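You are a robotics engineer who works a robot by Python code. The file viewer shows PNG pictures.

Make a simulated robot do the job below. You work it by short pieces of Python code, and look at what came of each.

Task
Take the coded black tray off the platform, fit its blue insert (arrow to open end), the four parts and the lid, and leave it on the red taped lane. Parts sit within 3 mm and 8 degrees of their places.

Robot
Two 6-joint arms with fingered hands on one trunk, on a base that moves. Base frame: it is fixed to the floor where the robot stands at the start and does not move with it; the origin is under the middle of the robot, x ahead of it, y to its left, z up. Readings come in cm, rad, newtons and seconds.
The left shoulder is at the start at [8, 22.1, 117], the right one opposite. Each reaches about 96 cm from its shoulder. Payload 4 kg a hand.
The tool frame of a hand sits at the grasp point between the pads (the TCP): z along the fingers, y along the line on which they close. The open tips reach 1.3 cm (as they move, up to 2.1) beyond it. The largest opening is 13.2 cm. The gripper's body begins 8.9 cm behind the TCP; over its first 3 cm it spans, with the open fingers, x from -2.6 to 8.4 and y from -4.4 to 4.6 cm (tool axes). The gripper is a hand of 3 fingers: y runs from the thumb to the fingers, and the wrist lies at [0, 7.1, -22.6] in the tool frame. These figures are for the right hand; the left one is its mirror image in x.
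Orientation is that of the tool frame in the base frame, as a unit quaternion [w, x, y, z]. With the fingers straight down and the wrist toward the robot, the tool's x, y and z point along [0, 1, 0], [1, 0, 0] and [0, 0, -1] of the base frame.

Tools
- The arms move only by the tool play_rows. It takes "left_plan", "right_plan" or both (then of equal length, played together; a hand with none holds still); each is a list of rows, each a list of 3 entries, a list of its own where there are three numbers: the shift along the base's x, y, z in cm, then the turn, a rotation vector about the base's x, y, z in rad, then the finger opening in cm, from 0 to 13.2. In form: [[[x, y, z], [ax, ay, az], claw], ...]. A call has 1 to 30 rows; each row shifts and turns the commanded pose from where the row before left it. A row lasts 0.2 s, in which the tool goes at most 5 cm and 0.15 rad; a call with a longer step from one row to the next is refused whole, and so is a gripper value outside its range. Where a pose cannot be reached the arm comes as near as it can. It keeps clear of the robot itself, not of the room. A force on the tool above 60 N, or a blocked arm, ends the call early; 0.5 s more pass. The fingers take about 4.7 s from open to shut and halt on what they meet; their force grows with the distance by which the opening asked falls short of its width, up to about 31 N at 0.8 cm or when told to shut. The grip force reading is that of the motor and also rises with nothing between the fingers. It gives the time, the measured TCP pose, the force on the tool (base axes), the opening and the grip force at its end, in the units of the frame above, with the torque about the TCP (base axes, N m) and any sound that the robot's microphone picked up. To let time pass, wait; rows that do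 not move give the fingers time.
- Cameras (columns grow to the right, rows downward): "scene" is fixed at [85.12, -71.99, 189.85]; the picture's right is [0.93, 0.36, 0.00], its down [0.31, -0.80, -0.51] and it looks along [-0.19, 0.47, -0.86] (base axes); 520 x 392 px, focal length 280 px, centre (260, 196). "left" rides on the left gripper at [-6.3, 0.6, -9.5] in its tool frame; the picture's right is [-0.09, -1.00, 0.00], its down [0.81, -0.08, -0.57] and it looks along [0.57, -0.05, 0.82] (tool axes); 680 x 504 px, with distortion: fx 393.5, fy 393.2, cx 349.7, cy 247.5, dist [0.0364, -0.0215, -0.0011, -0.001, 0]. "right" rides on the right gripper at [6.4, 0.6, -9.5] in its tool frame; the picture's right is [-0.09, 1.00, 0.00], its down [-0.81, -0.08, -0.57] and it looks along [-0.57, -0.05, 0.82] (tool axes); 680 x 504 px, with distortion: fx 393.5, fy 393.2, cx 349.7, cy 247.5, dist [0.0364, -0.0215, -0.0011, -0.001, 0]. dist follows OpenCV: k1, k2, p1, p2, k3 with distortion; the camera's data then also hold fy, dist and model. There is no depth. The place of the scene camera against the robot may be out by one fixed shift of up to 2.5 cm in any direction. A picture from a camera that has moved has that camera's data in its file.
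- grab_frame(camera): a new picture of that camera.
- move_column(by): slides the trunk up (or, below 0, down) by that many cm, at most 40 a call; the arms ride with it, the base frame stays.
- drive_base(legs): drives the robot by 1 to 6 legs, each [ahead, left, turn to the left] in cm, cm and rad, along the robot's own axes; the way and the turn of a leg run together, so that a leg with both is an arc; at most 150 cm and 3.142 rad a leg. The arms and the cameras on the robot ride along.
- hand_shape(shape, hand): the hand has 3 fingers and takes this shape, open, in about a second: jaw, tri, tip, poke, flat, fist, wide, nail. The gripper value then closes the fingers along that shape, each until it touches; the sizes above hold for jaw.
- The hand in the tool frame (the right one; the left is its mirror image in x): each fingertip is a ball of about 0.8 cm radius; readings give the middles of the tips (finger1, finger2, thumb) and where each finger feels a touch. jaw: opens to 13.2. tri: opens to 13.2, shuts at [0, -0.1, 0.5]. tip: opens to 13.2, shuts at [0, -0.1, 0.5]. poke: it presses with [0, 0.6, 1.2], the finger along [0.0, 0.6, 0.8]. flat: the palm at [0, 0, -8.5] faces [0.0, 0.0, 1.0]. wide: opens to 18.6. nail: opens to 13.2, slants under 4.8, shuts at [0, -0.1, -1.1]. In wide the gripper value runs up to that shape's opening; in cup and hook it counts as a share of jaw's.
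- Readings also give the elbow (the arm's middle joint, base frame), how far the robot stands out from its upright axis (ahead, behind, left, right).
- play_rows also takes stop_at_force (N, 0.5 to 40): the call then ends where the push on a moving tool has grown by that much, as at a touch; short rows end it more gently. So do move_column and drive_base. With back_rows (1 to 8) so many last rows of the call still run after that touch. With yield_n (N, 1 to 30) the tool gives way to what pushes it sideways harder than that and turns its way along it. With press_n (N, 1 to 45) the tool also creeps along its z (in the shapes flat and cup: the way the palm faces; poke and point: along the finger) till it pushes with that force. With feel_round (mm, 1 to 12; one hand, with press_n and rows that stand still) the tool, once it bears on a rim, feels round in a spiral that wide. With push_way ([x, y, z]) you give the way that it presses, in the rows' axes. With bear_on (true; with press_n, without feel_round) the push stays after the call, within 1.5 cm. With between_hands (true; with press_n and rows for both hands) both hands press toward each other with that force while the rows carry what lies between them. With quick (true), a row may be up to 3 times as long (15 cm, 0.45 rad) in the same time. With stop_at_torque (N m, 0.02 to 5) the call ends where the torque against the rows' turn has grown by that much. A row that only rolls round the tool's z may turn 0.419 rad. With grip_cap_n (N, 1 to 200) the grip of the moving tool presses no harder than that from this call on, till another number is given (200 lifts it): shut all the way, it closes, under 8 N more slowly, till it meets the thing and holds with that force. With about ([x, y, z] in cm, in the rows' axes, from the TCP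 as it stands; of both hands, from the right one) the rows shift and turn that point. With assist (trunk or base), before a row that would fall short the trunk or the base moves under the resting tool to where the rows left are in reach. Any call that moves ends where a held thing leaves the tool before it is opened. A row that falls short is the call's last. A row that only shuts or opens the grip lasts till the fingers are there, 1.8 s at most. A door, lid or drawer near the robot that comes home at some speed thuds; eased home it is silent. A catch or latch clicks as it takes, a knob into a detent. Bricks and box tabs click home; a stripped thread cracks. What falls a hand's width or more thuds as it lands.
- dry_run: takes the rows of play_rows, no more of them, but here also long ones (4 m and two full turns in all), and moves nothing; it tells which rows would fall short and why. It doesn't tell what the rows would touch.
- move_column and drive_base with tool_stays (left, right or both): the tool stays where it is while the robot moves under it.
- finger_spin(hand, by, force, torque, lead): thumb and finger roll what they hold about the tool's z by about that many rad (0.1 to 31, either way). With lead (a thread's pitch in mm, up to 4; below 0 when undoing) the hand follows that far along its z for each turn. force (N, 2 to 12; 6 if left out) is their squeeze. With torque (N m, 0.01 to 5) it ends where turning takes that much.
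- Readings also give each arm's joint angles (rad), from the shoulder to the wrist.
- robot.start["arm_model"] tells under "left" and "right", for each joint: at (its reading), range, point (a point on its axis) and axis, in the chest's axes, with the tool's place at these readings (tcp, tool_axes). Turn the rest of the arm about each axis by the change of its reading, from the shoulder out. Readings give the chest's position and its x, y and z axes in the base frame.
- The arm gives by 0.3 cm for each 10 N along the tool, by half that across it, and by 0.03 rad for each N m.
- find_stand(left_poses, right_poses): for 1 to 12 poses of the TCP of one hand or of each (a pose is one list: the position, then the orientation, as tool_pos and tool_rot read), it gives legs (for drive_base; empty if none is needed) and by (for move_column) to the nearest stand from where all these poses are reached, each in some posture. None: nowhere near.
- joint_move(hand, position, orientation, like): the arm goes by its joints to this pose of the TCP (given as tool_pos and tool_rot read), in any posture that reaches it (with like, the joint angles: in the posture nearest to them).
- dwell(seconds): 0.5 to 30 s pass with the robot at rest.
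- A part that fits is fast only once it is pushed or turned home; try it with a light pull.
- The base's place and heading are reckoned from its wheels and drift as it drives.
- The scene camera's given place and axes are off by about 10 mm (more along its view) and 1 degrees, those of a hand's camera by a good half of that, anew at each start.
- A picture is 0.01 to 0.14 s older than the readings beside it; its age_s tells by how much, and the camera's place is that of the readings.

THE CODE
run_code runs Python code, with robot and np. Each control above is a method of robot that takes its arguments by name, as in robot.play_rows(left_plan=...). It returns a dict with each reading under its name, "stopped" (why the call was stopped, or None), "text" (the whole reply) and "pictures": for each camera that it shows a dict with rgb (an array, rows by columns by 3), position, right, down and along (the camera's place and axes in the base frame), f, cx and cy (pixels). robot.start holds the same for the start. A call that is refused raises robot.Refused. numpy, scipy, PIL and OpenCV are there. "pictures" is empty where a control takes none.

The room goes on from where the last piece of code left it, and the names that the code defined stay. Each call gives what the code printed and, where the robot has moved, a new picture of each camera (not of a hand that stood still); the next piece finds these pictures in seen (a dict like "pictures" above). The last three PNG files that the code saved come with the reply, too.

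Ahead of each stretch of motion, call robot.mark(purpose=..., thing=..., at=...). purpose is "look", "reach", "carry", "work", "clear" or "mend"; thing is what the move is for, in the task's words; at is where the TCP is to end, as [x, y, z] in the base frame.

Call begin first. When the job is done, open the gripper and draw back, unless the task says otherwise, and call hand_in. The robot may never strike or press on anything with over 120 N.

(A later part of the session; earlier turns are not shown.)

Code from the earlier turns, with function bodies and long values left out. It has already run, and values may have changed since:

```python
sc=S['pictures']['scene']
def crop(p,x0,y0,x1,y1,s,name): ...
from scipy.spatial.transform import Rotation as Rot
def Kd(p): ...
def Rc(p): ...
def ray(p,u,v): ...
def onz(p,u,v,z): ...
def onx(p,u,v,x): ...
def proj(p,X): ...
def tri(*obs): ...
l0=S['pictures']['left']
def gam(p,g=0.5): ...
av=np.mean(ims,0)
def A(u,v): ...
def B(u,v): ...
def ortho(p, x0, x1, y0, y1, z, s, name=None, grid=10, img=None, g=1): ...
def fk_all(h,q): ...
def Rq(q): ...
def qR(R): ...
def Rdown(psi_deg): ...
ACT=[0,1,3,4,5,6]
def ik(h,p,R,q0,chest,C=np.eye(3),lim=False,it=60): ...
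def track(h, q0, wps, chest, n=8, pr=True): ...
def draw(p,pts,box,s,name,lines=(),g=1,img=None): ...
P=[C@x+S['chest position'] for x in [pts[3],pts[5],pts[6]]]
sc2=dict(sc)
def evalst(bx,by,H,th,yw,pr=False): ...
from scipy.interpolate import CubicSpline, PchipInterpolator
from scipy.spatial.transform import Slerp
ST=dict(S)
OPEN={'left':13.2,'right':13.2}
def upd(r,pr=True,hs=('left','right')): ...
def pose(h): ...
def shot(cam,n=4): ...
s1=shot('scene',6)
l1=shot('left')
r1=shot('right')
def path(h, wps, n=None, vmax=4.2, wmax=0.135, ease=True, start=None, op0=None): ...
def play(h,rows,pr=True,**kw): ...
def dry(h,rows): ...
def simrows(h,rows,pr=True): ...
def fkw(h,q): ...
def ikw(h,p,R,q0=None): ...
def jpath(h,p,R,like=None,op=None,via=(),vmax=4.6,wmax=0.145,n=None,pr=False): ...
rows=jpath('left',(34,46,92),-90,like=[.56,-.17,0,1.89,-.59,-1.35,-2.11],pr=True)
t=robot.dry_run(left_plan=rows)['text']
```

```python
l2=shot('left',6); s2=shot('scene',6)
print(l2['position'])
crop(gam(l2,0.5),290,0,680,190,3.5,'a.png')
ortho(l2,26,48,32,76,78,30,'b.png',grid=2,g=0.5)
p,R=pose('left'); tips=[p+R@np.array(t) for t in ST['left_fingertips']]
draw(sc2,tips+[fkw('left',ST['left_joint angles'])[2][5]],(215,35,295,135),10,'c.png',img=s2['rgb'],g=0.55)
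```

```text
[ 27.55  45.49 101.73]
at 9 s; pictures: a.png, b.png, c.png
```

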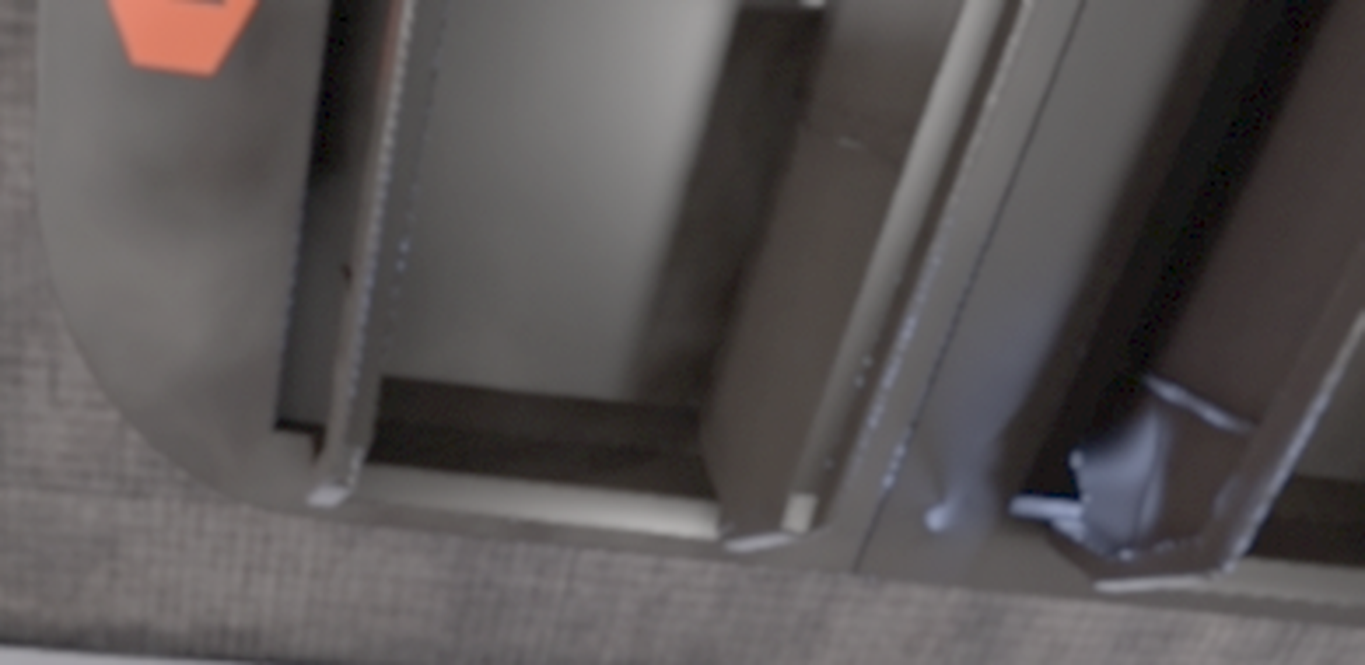

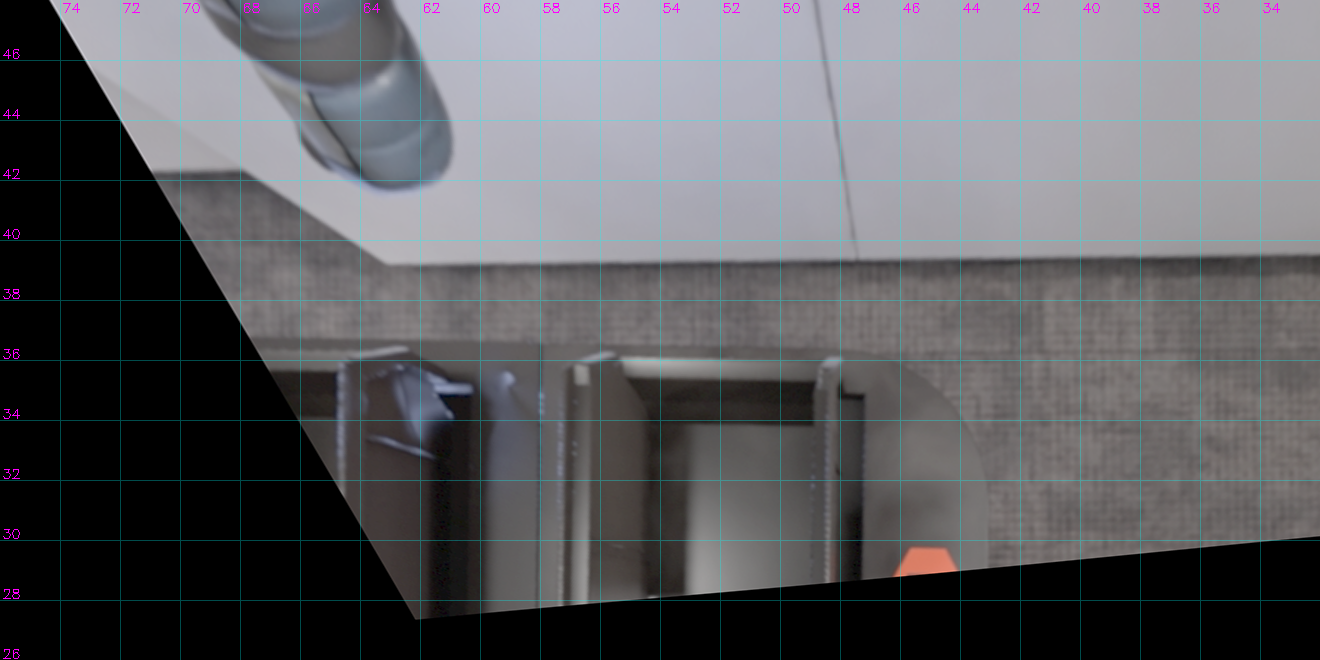

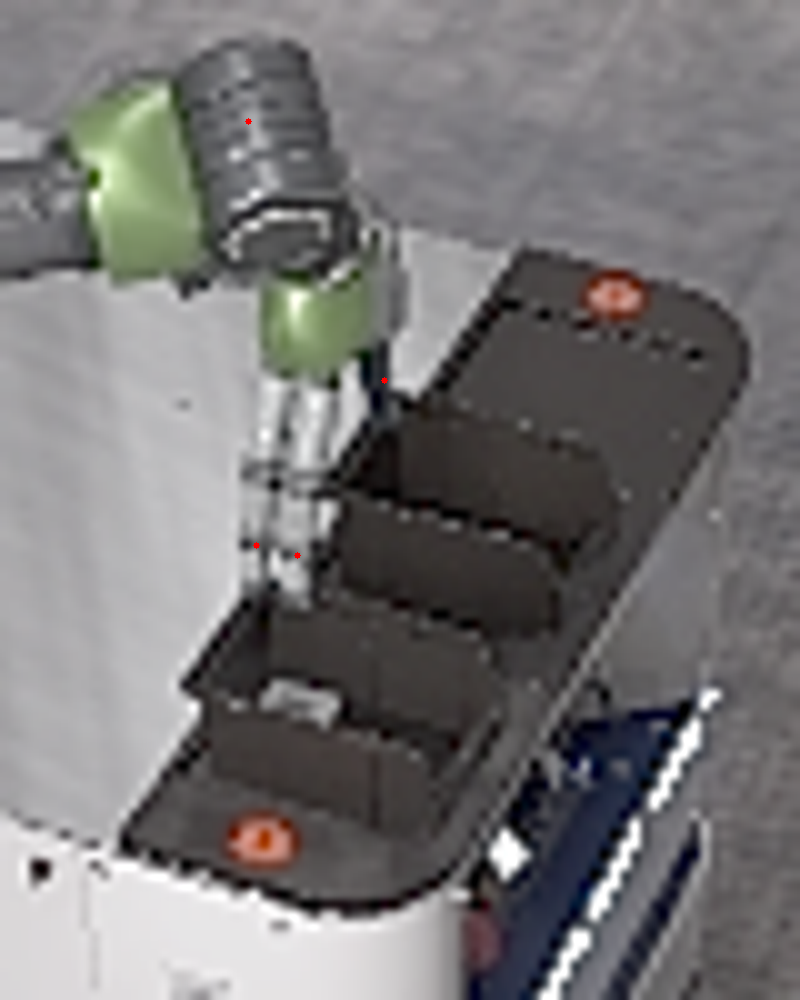

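```python
from scipy.optimize import least_squares
def camadj(p,d):
    q=dict(p); R=Rot.from_rotvec(d[3:6]).as_matrix(); q['position']=np.array(p['position'])+d[:3]
    for k in ['right','down','along']: q[k]=R@np.array(p[k])
    return q
wr=fkw('left',ST['left_joint angles'])[2][5]
Cc=lambda u,v:(215+u/10-.5,35+v/10-.5); La=lambda u,v:(290+u/3.5-.5,v/3.5-.5); Aa=lambda u,v:(222+u/14-.5,65+v/14-.5)
known=[(tips[0],Cc(252,578)),(tips[1],Cc(294,590)),(tips[2],Cc(380,410)),(wr,Cc(262,148)),(P[0],(190+232/10-.5,90+262/10-.5)),(P[1],(190+862/10-.5,90+225/10-.5))]
pairs=[(La(805,530),Aa(575,475)),(La(335,492),Aa(490,642)),(La(1225,570),Aa(655,340)),(La(185,-10),Aa(270,757))]
def res(d):
    c=camadj(sc,d); r=[]
    for X,uv in known: r+=list((proj(c,X)[0]-uv)/0.7)
    for a,b in pairs:
        X,e=tri((l2,*a),(c,*b)); r.append(e[1]/0.7)
    return np.r_[r,d[:3]/1.6,d[3:]/0.015]
o=least_squares(res,np.zeros(6)); print(o.x,o.fun); sc3=camadj(sc,o.x)
for a,b in pairs: print(tri((l2,*a),(sc3,*b)))
for z in [70,71,72,73]:
    print(z,'back corners',onz(sc3,*Aa(155,540),z),onz(sc3,*Aa(258,383),z),'rim outer',onz(l2,*La(400,0),z),onz(l2,*La(320,470),z),onz(l2,*La(1030,0),z),onz(l2,*La(835,520),z))
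```

```text
[ 0.075 -0.224  0.324  0.009 -0.008 -0.007] [ 0.892 -0.72   0.882 -0.966  0.706 -0.233 -0.853  0.605 -1.041  0.893 -0.564  0.229  0.168  0.191  0.399  0.457  0.047 -0.14   0.203  0.579 -0.536 -0.447]
(array([37.658, 59.37 , 72.771]), [0.8887383258843299, 0.11736675193732247])
(array([37.816, 49.042, 72.155]), [1.0096590060683361, 0.1335833192306937])
(array([37.831, 69.005, 72.711]), [2.2320512838885356, 0.2792627572622292])
(array([29.157, 44.923, 66.171]), [2.9512261659879595, 0.3197106822184871])
70 back corners [20.739 51.695 70.   ] [20.891 62.977 70.   ] rim outer [28.917 49.216 70.   ] [38.144 48.929 70.   ] [27.864 61.317 70.   ] [38.269 61.248 70.   ]
71 back corners [21.276 50.664 71.   ] [21.426 61.852 71.   ] rim outer [28.874 49.099 71.   ] [37.81  48.821 71.   ] [27.854 60.818 71.   ] [37.931 60.751 71.   ]
72 back corners [21.812 49.633 72.   ] [21.961 60.727 72.   ] rim outer [28.831 48.981 72.   ] [37.476 48.712 72.   ] [27.844 60.32  72.   ] [37.593 60.255 72.   ]
73 back corners [22.348 48.602 73.   ] [22.496 59.602 73.   ] rim outer [28.788 48.864 73.   ] [37.142 48.604 73.   ] [27.834 59.821 73.   ] [37.255 59.758 73.   ]
at 9 s; pictures: none, as the robot has not moved
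```

```python
def ball(c,p,r=0.8):
    d=c-p['position']; d/=np.linalg.norm(d); a=np.cross(d,[0,0,1.]); a/=np.linalg.norm(a); b=np.cross(d,a)
    return [c+r*(np.cos(t)*a+np.sin(t)*b) for t in np.linspace(0,2*np.pi,25)]
def tipsw(h):
    p,R=pose(h); return [p+R@np.array(t) for t in ST[h+'_fingertips']]
draw(l2,tipsw('left'),(0,120,680,504),2,'a.png',lines=[ball(t,l2) for t in tipsw('left')],g=0.6)
r2=shot('right')
draw(r2,tipsw('right'),(0,120,680,504),2,'b.png',lines=[ball(t,r2) for t in tipsw('right')],g=0.6)
```

```text
at 9 s; pictures: a.png, b.png
```

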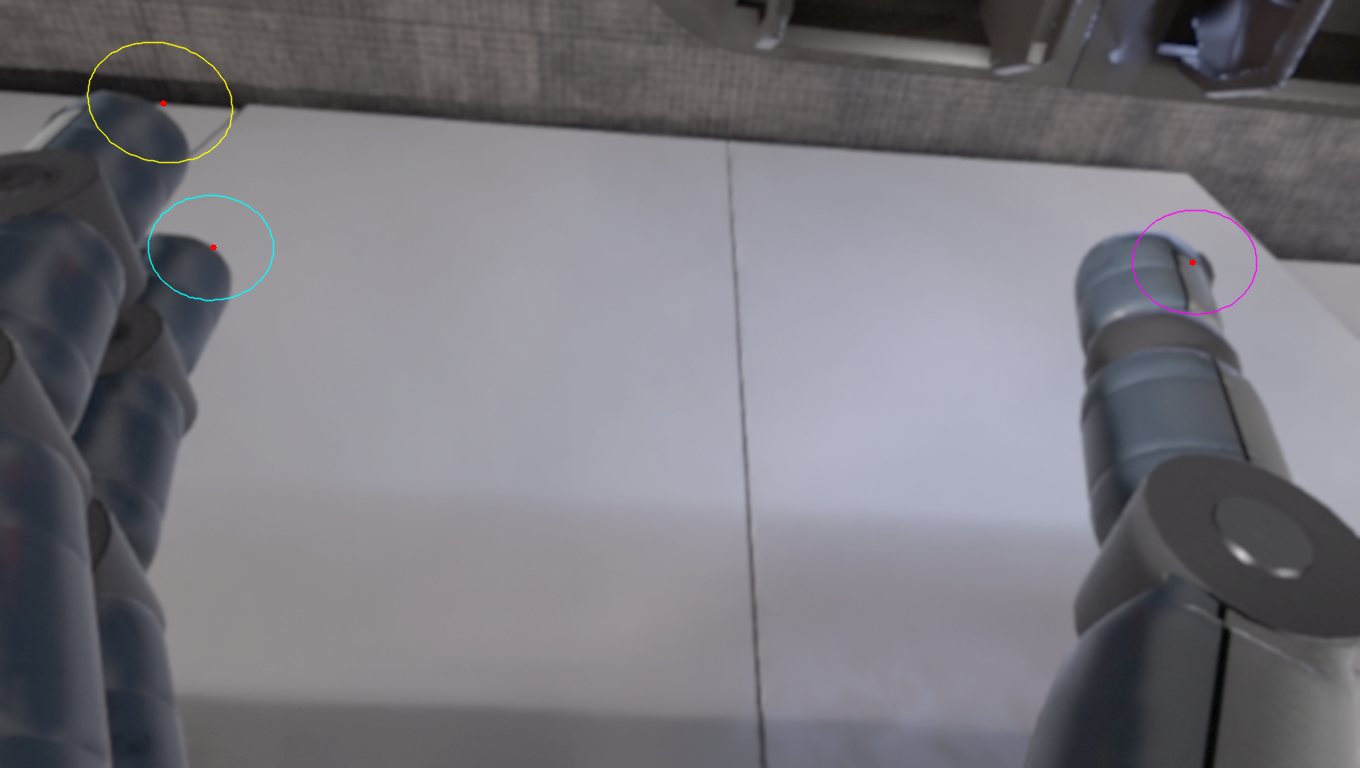

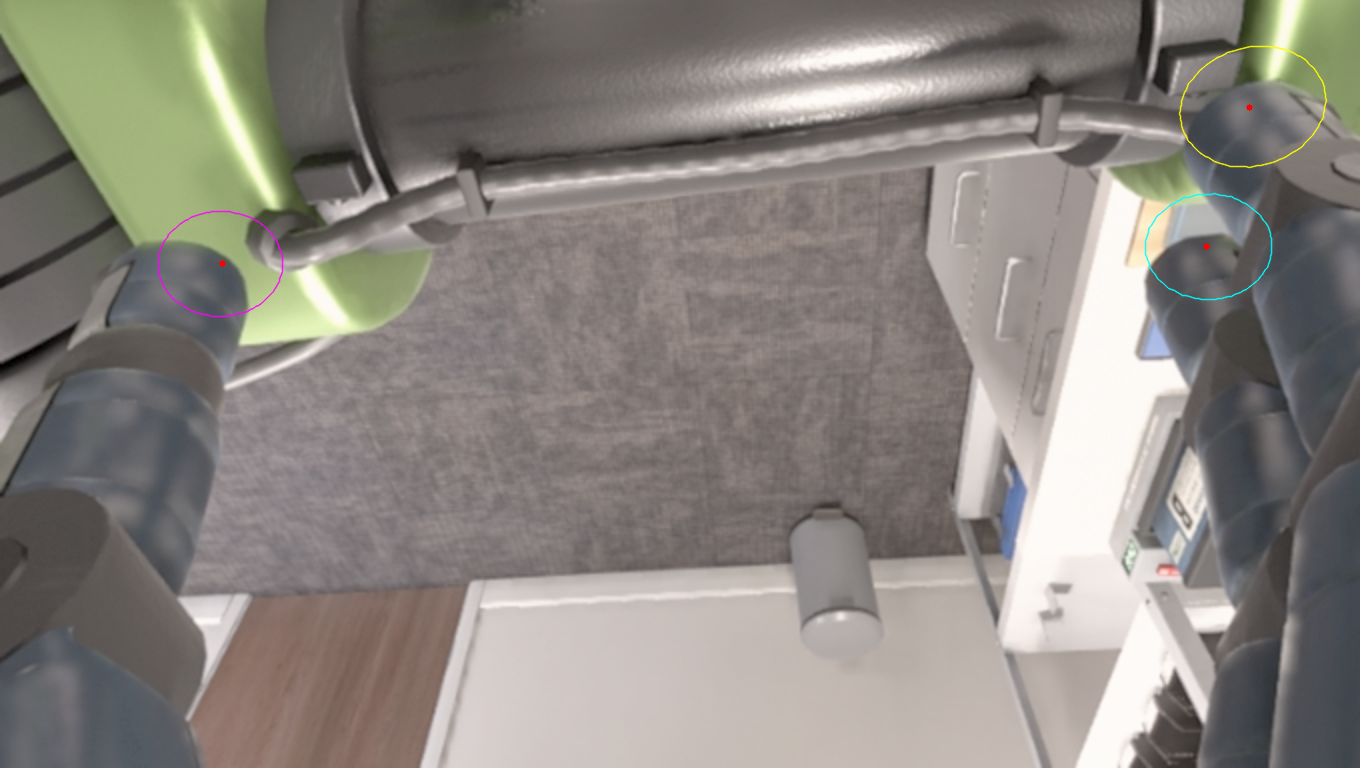

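```python
rows=path('left',[((30.5,55.0,77.5),-90,None)])
if simrows('left',rows)>0.02: play('left',rows)
l3=shot('left',6)
crop(gam(l3,0.5),0,0,680,504,2,'a.png')
```

```text
margins [0.72, 0.84, 0.87, 0.88, 0.9] q end [ 0.86 -0.03  1.32 -0.61 -0.82 -2.11] elbow [ 10.  24. 113.]
t 10.6 stopped None chest [0.32, -0.02, 150.96]
  left [30.43, 55.05, 77.38] psi -90.1 z [ 0.002 -0.002 -1.   ] F [0.1, -0.4, -0.2] M [-0.01, 0.0, -0.03] open 13.17 gf 0.0 q [0.86, -0.04, 0.0, 1.326, -0.606, -0.815, -2.114]
at 11 s; pictures: scene, left, a.png
```

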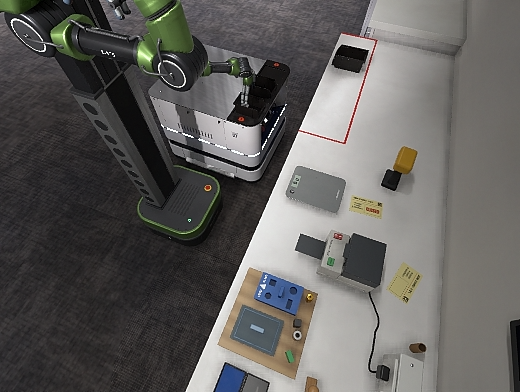

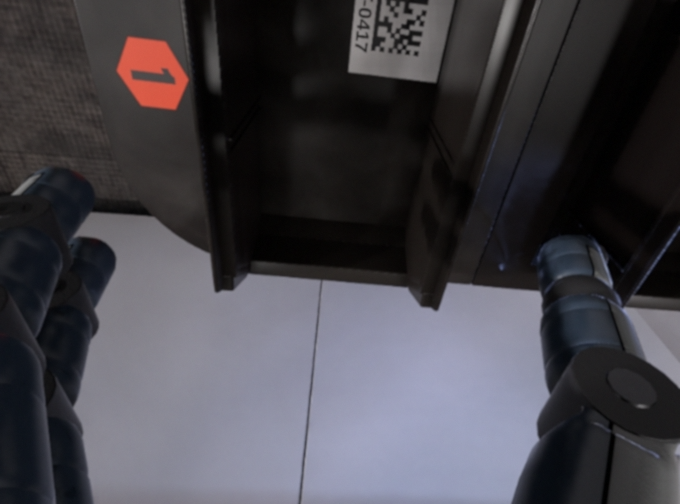

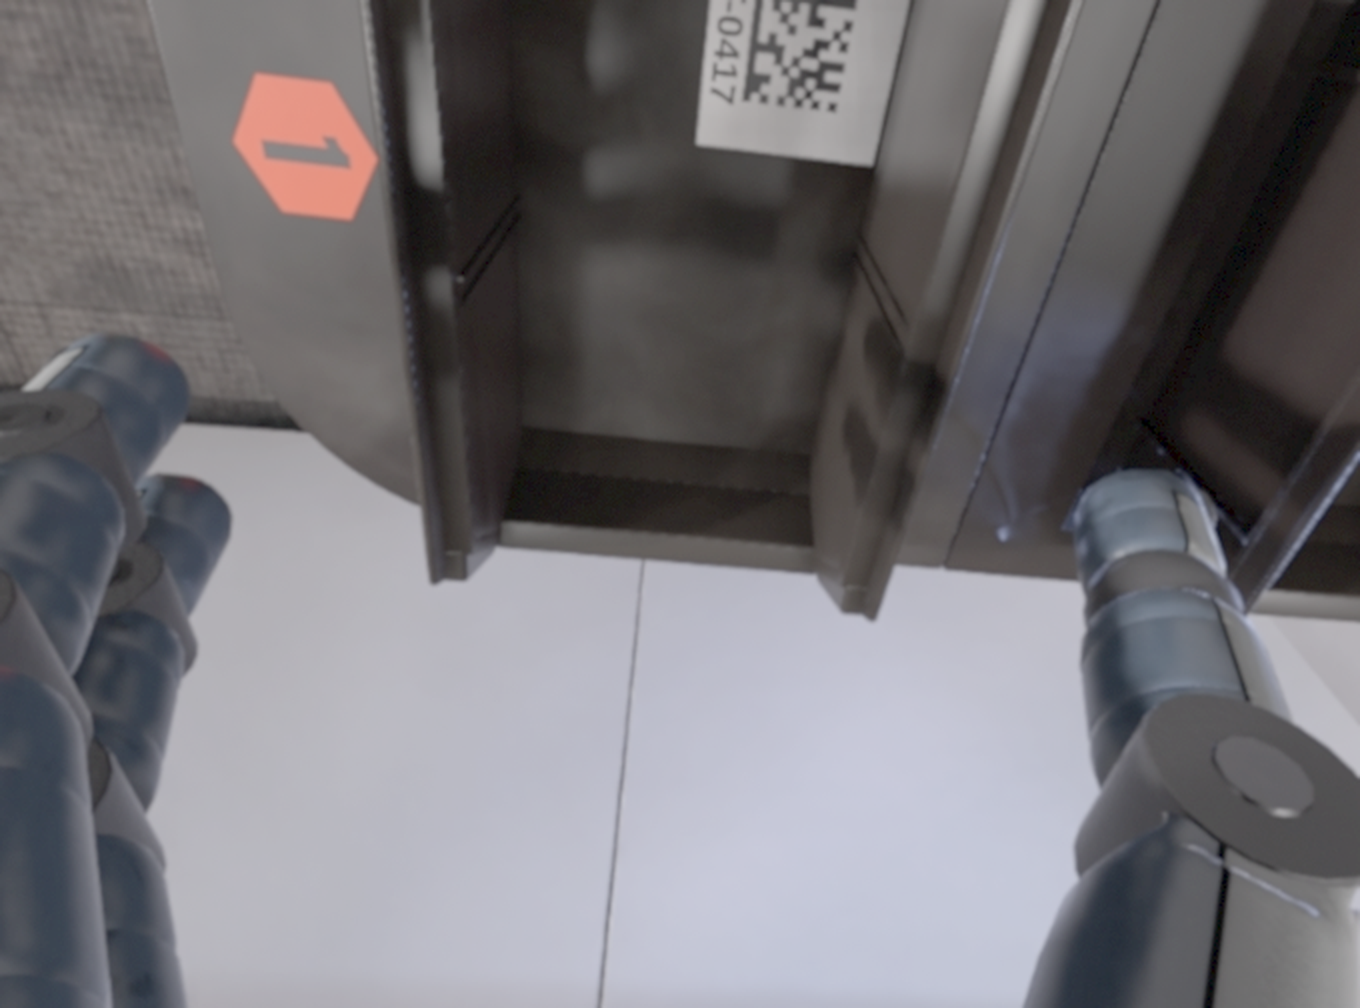

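```python
CAL={'left':np.array([0,-0.68,0,0,0,0.]),'right':np.array([0,0.25,0,0,0,0.])}   # tool-frame corrections
def cal(p,h,d=None):
    d=CAL[h] if d is None else d; R=p['tool'][1]; return camadj(p,np.r_[R@d[:3],R@d[3:6]])
L2,L3=cal(l2,'left'),cal(l3,'left'); H2=lambda u,v:(u/2-.25,v/2-.25)
for n,a,b in [('hex1',(132,66),(282,212)),('hex2',(212,76),(352,221)),('rimN',(309,503),(432,584)),('rimF',(822,535),(876,621)),('ledgeN',(345,497),(466,578)),('ledgeF',(782,532),(843,610)),('lipN',(366,463),(502,519)),('lipF',(716,499),(812,546)),('label',(822,6),(874,166)),('floorN',(382,376),(522,428)),('floorF',(700,408),(808,455))]:
    print(n,tri((L2,*La(*a)),(L3,*H2(*b))))
for z in [72,72.5,73]:
    print(z,[onz(L3,*H2(*uv),z)[:2] for uv in [(362,0),(430,582),(1084,0),(877,620)]])
ortho(L3,22,42,44,66,72.5,45,'a.png',grid=1,g=0.45)
```

```text
hex1 (array([31.031, 44.655, 65.352]), [1.9471477855836137, 2.931466836170999])
hex2 (array([31.046, 46.487, 65.465]), [1.933804508775837, 2.8965053553019438])
rimN (array([38.562, 49.387, 71.229]), [0.9256234940937076, 1.3956233803578906])
rimF (array([37.975, 60.89 , 72.071]), [1.857736766048771, 2.852800929957376])
ledgeN (array([38.425, 50.219, 71.043]), [1.1136138896050405, 1.6795366049301304])
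ledgeF (array([38.152, 60.173, 71.572]), [1.3493424696473661, 2.0695431151581585])
lipN (array([38.257, 50.791, 68.756]), [0.5801517027552908, 0.8543959476182801])
lipF (array([38.615, 59.783, 68.334]), [1.4683222723155192, 2.1521463139108747])
label (array([28.508, 60.032, 64.981]), [1.690170871145876, 2.582580472496726])
floorN (array([36.713, 51.075, 66.406]), [2.316075768231865, 3.3475069861953894])
floorF (array([37.254, 59.786, 65.384]), [0.9800815293494575, 1.4184923092769868])
72 [array([25.506, 49.935]), array([37.85 , 49.677]), array([24.447, 61.324]), array([38.088, 61.084])]
72.5 [array([25.459, 50.113]), array([37.388, 49.864]), array([24.436, 61.119]), array([37.618, 60.887])]
73 [array([25.413, 50.291]), array([36.926, 50.05 ]), array([24.425, 60.914]), array([37.149, 60.69 ])]
at 11 s; pictures: a.png
```

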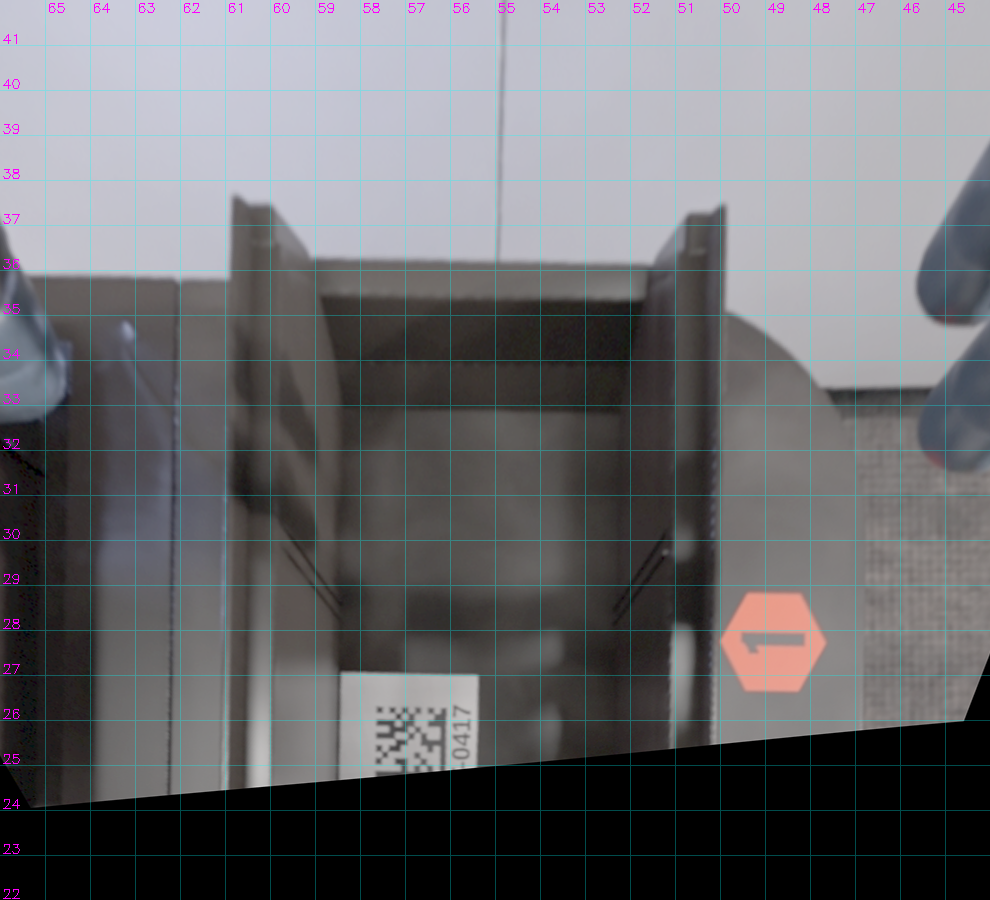

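```python
rows=path('left',[((30.4,55.45,74.5),-91.1,None),((30.4,55.45,71.1),-91.1,None)],vmax=1.7)
play('left',rows,stop_at_force=5)
l4=shot('left',6)
crop(gam(l4,0.5),0,0,680,504,2,'a.png')
```

```text
t 13.6 stopped None chest [0.34, 0.06, 150.96]
  left [30.49, 55.53, 71.27] psi -90.6 z [ 0.002 -0.002 -1.   ] F [0.0, -0.5, -0.3] M [-0.03, 0.03, 0.0] open 13.17 gf 0.1 q [0.869, 0.066, 0.0, 1.002, -0.754, -0.634, -1.925]
at 14 s; pictures: scene, left, a.png
```

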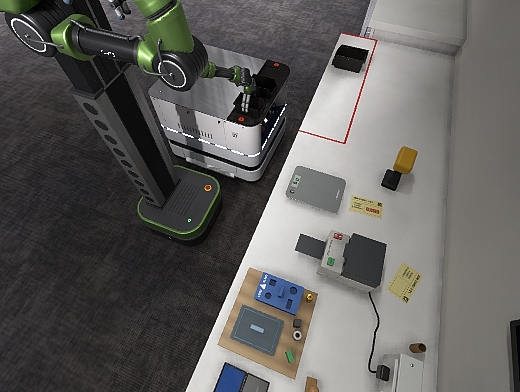

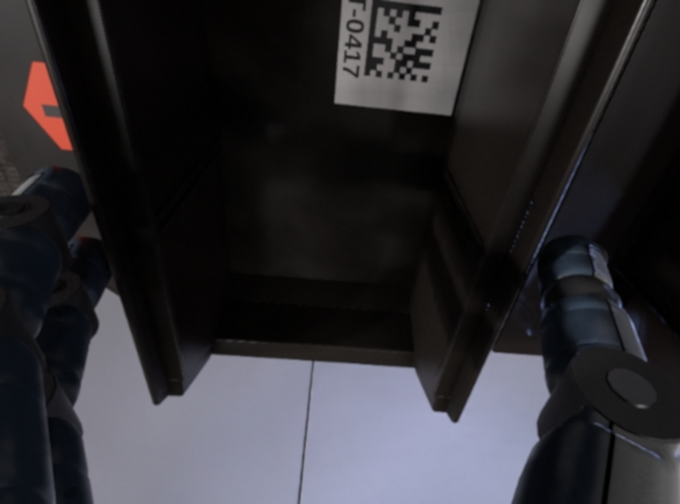

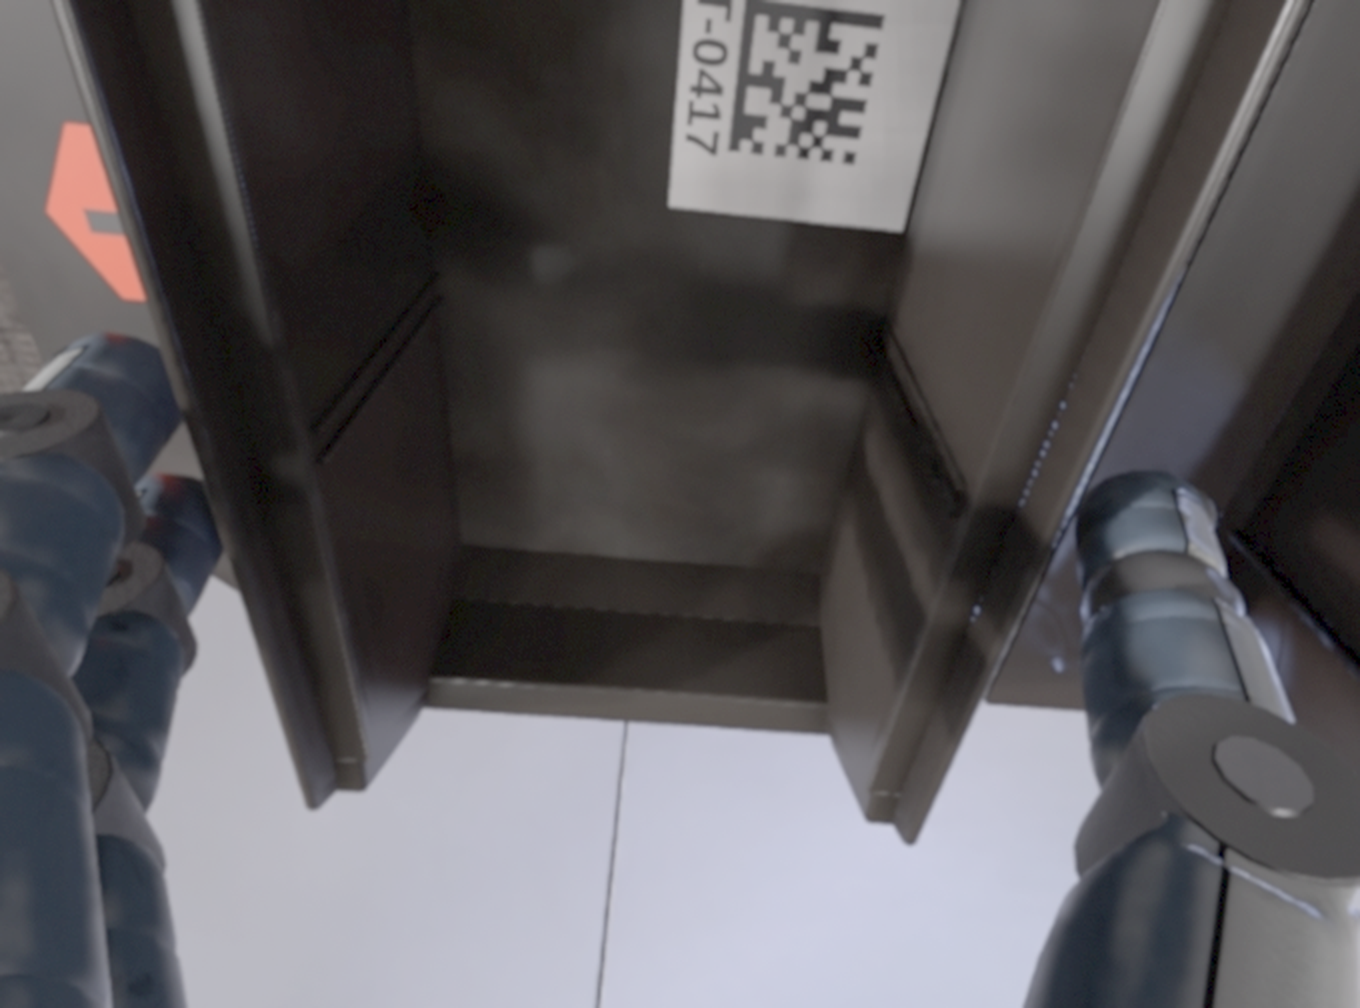

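```python
def bundle(h,tracks,d0,sig=(0.3,0.1,0.4,0.01,0.01,0.01),spos=0.04,srot=0.002,spx=0.6,pr=True,extra=None):
    views=[]
    for n,obs in tracks.items():
        for p,uv in obs:
            if not any(p is v for v in views): views.append(p)
    vi=lambda p:[i for i,v in enumerate(views) if v is p][0]
    names=list(tracks); X0=np.array([tri(*[(cal(p,h,d0),*uv) for p,uv in tracks[n]])[0] for n in names]); nv=len(views)
    byv=[[] for v in views]
    for j,n in enumerate(names):
        for p,uv in tracks[n]: byv[vi(p)].append((j,uv))
    def cams(x): return [camadj(cal(v,h,x[:6]),x[6+6*i:12+6*i]) for i,v in enumerate(views)]
    def f(x):
        X=x[6+6*nv:].reshape(-1,3); r=[(x[:6]-d0)/np.array(sig),(x[6:6+6*nv].reshape(-1,6)/np.array([spos]*3+[srot]*3)).ravel()]
        cs=cams(x)
        for c,ob in zip(cs,byv): r.append(((proj(c,X[[j for j,_ in ob]])-np.array([uv for _,uv in ob]))/spx).ravel())
        if extra: r.append(extra(x[:6],dict(zip(names,X)),cs))
        return np.concatenate(r)
    o=least_squares(f,np.r_[d0,np.zeros(6*nv),X0.ravel()],loss='soft_l1',x_scale='jac')
    sd=np.sqrt(np.diag(np.linalg.inv(o.jac.T@o.jac)))
    X=dict(zip(names,o.x[6+6*nv:].reshape(-1,3)))
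    if pr:
        print('cal',o.x[:6].round(4),'sd',sd[:6].round(4),'rms',np.sqrt(np.mean(o.fun**2)))
        for n in names[:40]: print('  ',n,X[n])
    return o.x[:6],X,cams(o.x),views
T={}
for n,a,b,c in [('hex1',(132,66),(282,212),(122,299)),('hex2',(212,76),(352,221),None),('hex3',None,(232,138),(46,209)),('hex4',None,(254,72),(64,122)),('rimN',(309,503),(432,584),(312,809)),('rimF',(822,535),(876,621),(914,843)),('ledgeN',(345,497),(466,578),(364,790)),('ledgeF',(782,532),(843,610),(868,820)),('lipN',(366,463),(502,519),(432,677)),('lipF',(716,499),(812,546),(826,702)),('label',(822,6),(874,166),(905,233)),('label2',None,(696,145),(668,207)),('dot',None,(833,107),(850,157)),('floorN',(382,376),(522,428),(461,545)),('floorF',(700,408),(808,455),(820,575))]:
    T[n]=([(l2,La(*a))] if a else [])+[(l3,H2(*b))]+([(l4,H2(*c))] if c else [])
d,X,cs,vs=bundle('left',T,CAL['left'])
```

```text
cal [-0.009 -0.68  -0.001  0.003  0.001  0.005] sd [0.3   0.1   0.4   0.005 0.006 0.01 ] rms 2.1396683324825396
   hex1 [30.998 44.747 65.582]
   hex2 [31.015 46.575 65.759]
   hex3 [29.381 43.798 65.369]
   hex4 [27.82  44.682 65.329]
   rimN [38.353 49.364 71.806]
   rimF [38.048 60.884 72.193]
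   ledgeN [38.302 50.197 71.395]
   ledgeF [38.255 60.146 71.627]
   lipN [38.556 50.603 68.3  ]
   lipF [38.776 59.82  68.268]
   label [28.587 60.047 65.167]
   label2 [28.589 55.403 64.643]
   dot [27.4   58.818 64.653]
   floorN [37.422 50.547 64.908]
   floorF [37.417 59.838 65.253]
at 14 s; pictures: none, as the robot has not moved
```

```python
Z=[0,0,0]
r=play('left',[[[0,-0.05,-0.4],Z,13.2],[Z,Z,10.2],[Z,Z,10.2]],grip_cap_n=16); print(r['text'])
l5=shot('left',6)
crop(gam(l5,0.5),0,0,680,504,2,'a.png')
```

```text
t 15.0 stopped None chest [0.33, 0.05, 150.96]
  left [30.58, 55.28, 70.83] psi -90.6 z [ 0.002 -0.004 -1.   ] F [0.0, -0.4, -0.2] M [-0.05, -0.01, 0.01] open 11.02 gf 15.7 q [0.869, 0.075, 0.0, 0.972, -0.77, -0.621, -1.904]
time_s: 15.0
left_tool_pos: [30.58, 55.28, 70.83]
left_tool_rot: [0.002, 1.0, -0.005, 0.001]
left_force: [0.0, -0.4, -0.2]
left_mean force: [-0.1, 0.31, 0.86]
left_moment: [-0.05, -0.01, 0.01]
left_opening: 11.02
left_grasp_force: 15.7
left_shape: jaw
left_fingertips: [[-1.21, 6.19, 0.6], [1.19, 6.17, 0.56], [0.02, -6.1, 0.5]]
left_touch: [[-1.04, 5.78, -0.41], [1.19, 5.81, -0.38], [0.04, -5.34, -1.53]]
left_joint angles: [0.869, 0.075, 0.0, 0.972, -0.77, -0.621, -1.904]
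left_elbow: [12.19, 27.17, 113.77]
right_tool_pos: [26.85, -20.99, 158.32]
right_tool_rot: [0.0, 0.707, 0.708, 0.0]
right_force: [-0.1, 0.1, -0.8]
right_mean force: [0.3, 0.11, 0.04]
right_moment: [0.01, 0.0, 0.03]
right_opening: 13.18
right_grasp_force: 0.0
right_shape: jaw
right_fingertips: [[1.16, 7.38, 0.51], [-1.12, 7.42, 0.5], [0.04, -7.43, 0.38]]
right_joint angles: [-0.04, 1.408, 0.0, 2.204, -0.028, 1.974, 0.019]
right_elbow: [45.85, -20.72, 148.9]
left joints allow a turn about the tool's z of: [0.349, -1.396]
trunk travel left (down, up): [-76.2, 7.8]
robot x, y, heading: [-0.07, 0.22, -0.001]
stands out: [52.9, 29.0, 63.0, 29.4]
chest position: [0.33, 0.05, 150.96]
chest axes: [[1.0, 0.0, -0.0022], [0.0, 1.0, -0.0007], [0.0022, 0.0007, 1.0]]
at 15 s; pictures: scene, left, a.png
```

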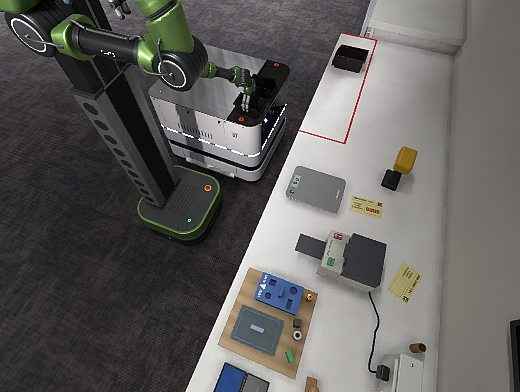

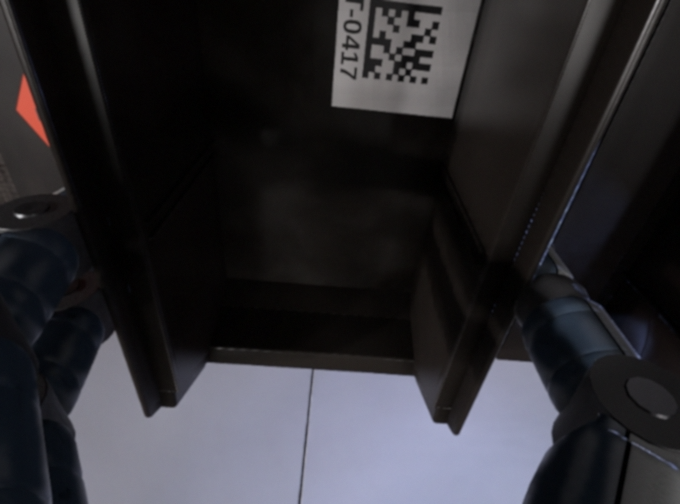

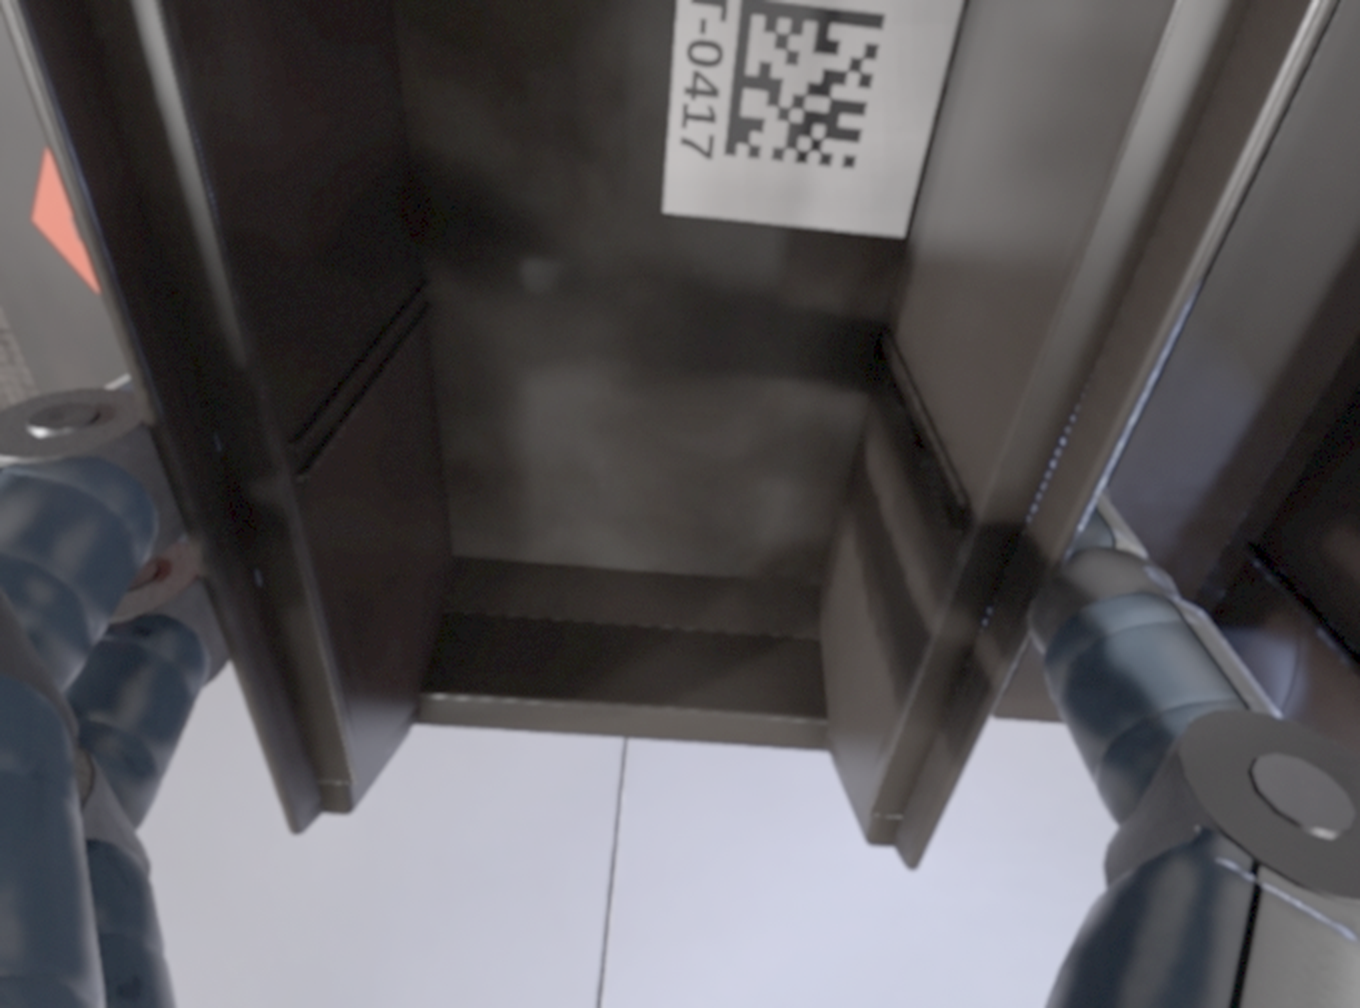

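```python
robot.mark(purpose='carry',thing='coded black tray',at=[77.5,-29,97.7])
rows=[[[0,0,dz],Z,10.2] for dz in [0.4,0.8,1.3,1.8,2.2,1.5]]
r=play('left',rows); print(r.get('left_touch'))
l6=shot('left',6)
crop(gam(l6,0.5),0,0,680,504,2,'a.png')
ortho(sc3,64,104,-80,30,91.5,12,'b.png',img=av,grid=5)
```

```text
t 16.7 stopped None chest [0.31, 0.03, 150.96]
  left [30.55, 55.49, 78.86] psi -90.6 z [ 0.002 -0.002 -1.   ] F [-0.1, 0.1, -0.8] M [-0.01, -0.02, 0.0] open 11.02 gf 16.2 q [0.871, -0.047, 0.0, 1.375, -0.574, -0.841, -2.168]
[[-1.09, 5.83, -0.4], [1.1, 5.78, -0.28], [0.02, -5.42, -1.47]]
at 17 s; pictures: scene, left, a.png, b.png
```

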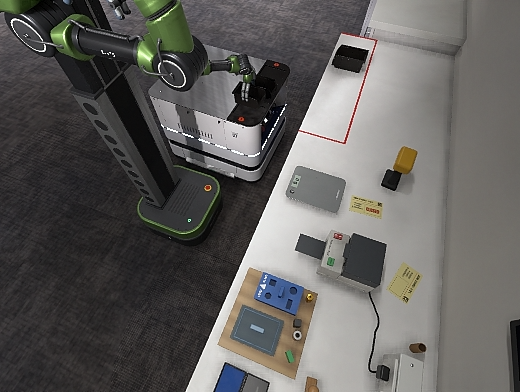

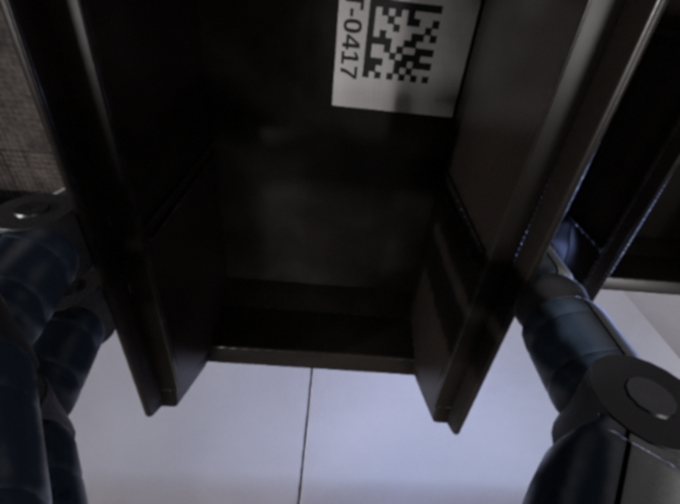

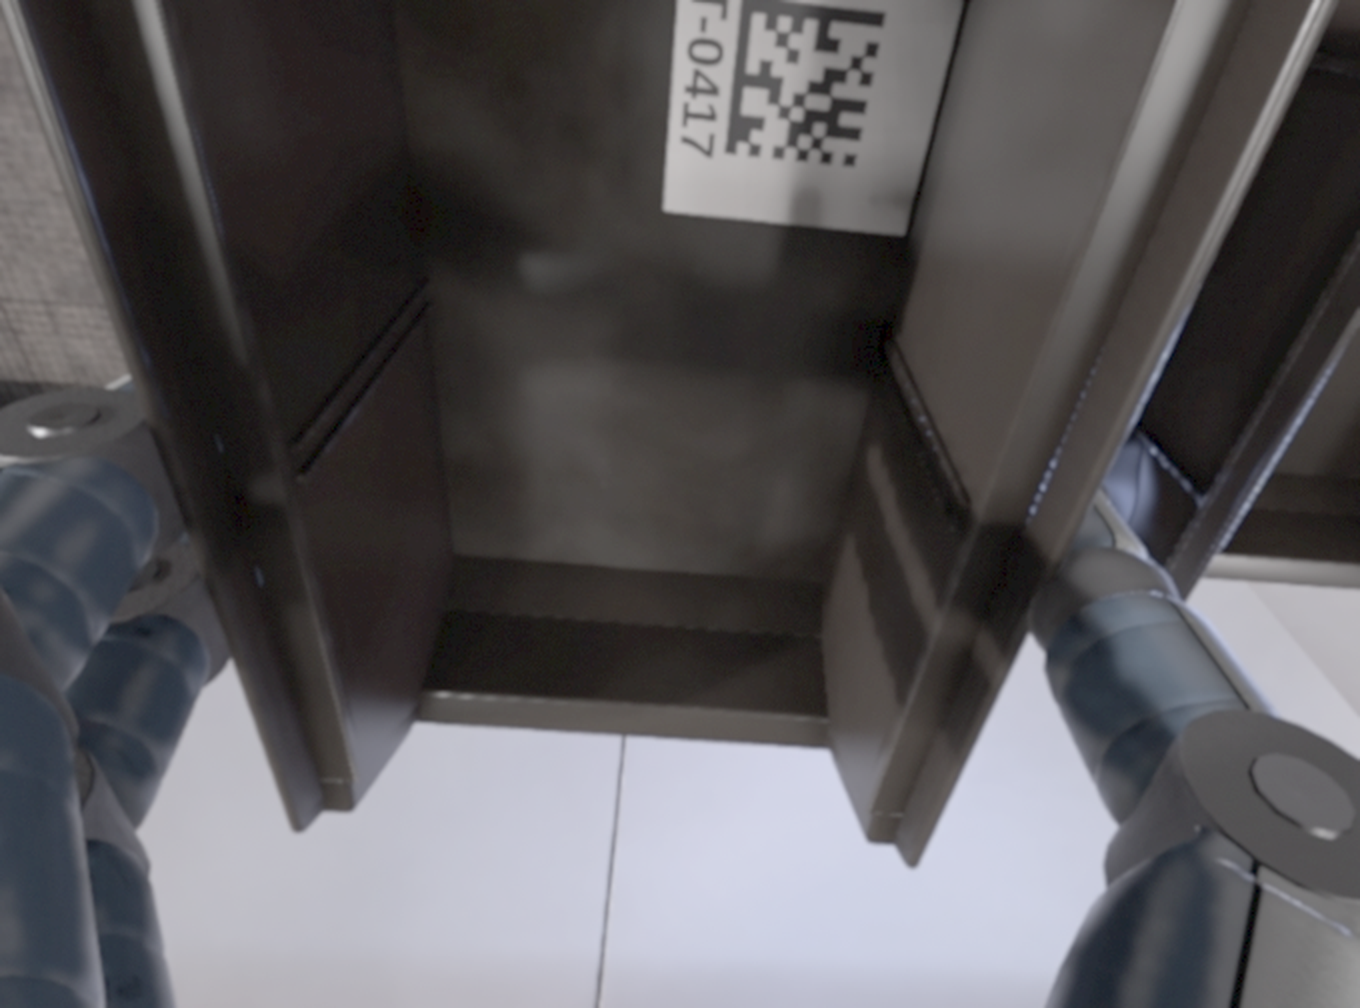

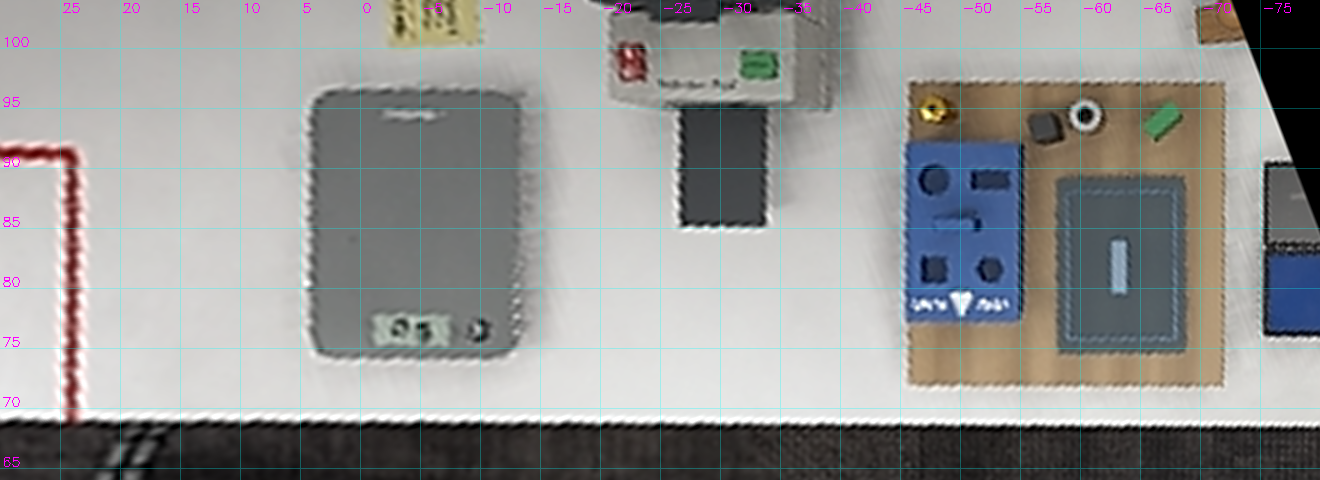

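```python
rows=path('left',[((37,48,89),-102,None),((48,18,102),-143,None),((37.5,-17,106),-185,None)],vmax=4.0)
m=simrows('left',rows); t=robot.dry_run(left_plan=rows)['text']; print(len(rows),t)
if m>0.03 and t.startswith('every'):
    r=play('left',rows)
    if not r['stopped']:
        l7=shot('left')
        r=upd(robot.drive_base(legs=[[39,-11.5,0]])); print(r['robot x, y, heading'],r['stands out'])
```

```text
margins [0.82, 0.78, 0.74, 0.72, 0.7, 0.67, 0.64, 0.6, 0.57, 0.55, 0.53, 0.5, 0.48, 0.46, 0.44, 0.42, 0.4, 0.39, 0.39, 0.38, 0.39, 0.39, 0.39] q end [-1.04  0.24  1.83 -0.55 -1.61 -2.34] elbow [ 14.  11. 115.]
23 every row is in reach
left fingertips at the last pose, as now bent (base frame): [[31.4, -15.3, 105.3], [31.2, -17.7, 105.3], [43.5, -17.7, 105.5]]
t 22.6 stopped None chest [0.37, -0.15, 151.07]
  left [37.47, -17.1, 105.98] psi 174.7 z [ 0.007  0.001 -1.   ] F [0.6, 0.3, -0.5] M [0.02, -0.01, 0.01] open 11.02 gf 15.7 q [-1.051, 0.236, 0.0, 1.838, -0.562, -1.611, -2.339]
t 26.1 stopped None chest [40.12, -11.55, 150.92]
  left [77.36, -28.41, 105.92] psi 174.9 z [ 0.006 -0.    -1.   ] F [0.3, -0.3, -1.0] M [0.01, 0.02, 0.01] open 11.0 gf 16.1 q [-1.051, 0.237, 0.0, 1.836, -0.562, -1.611, -2.34]
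  right [66.75, -32.52, 158.18] psi 0.2 z [-0.001  0.001 -1.   ] F [0.5, 0.0, -0.3] M [-0.03, 0.02, 0.04] open 13.18 gf 0.1 q [-0.04, 1.408, 0.0, 2.204, -0.028, 1.974, 0.019]
[39.52, -11.06, 0.002] [53.0, 29.0, 31.7, 29.7]
at 26 s; pictures: scene, right, left
```

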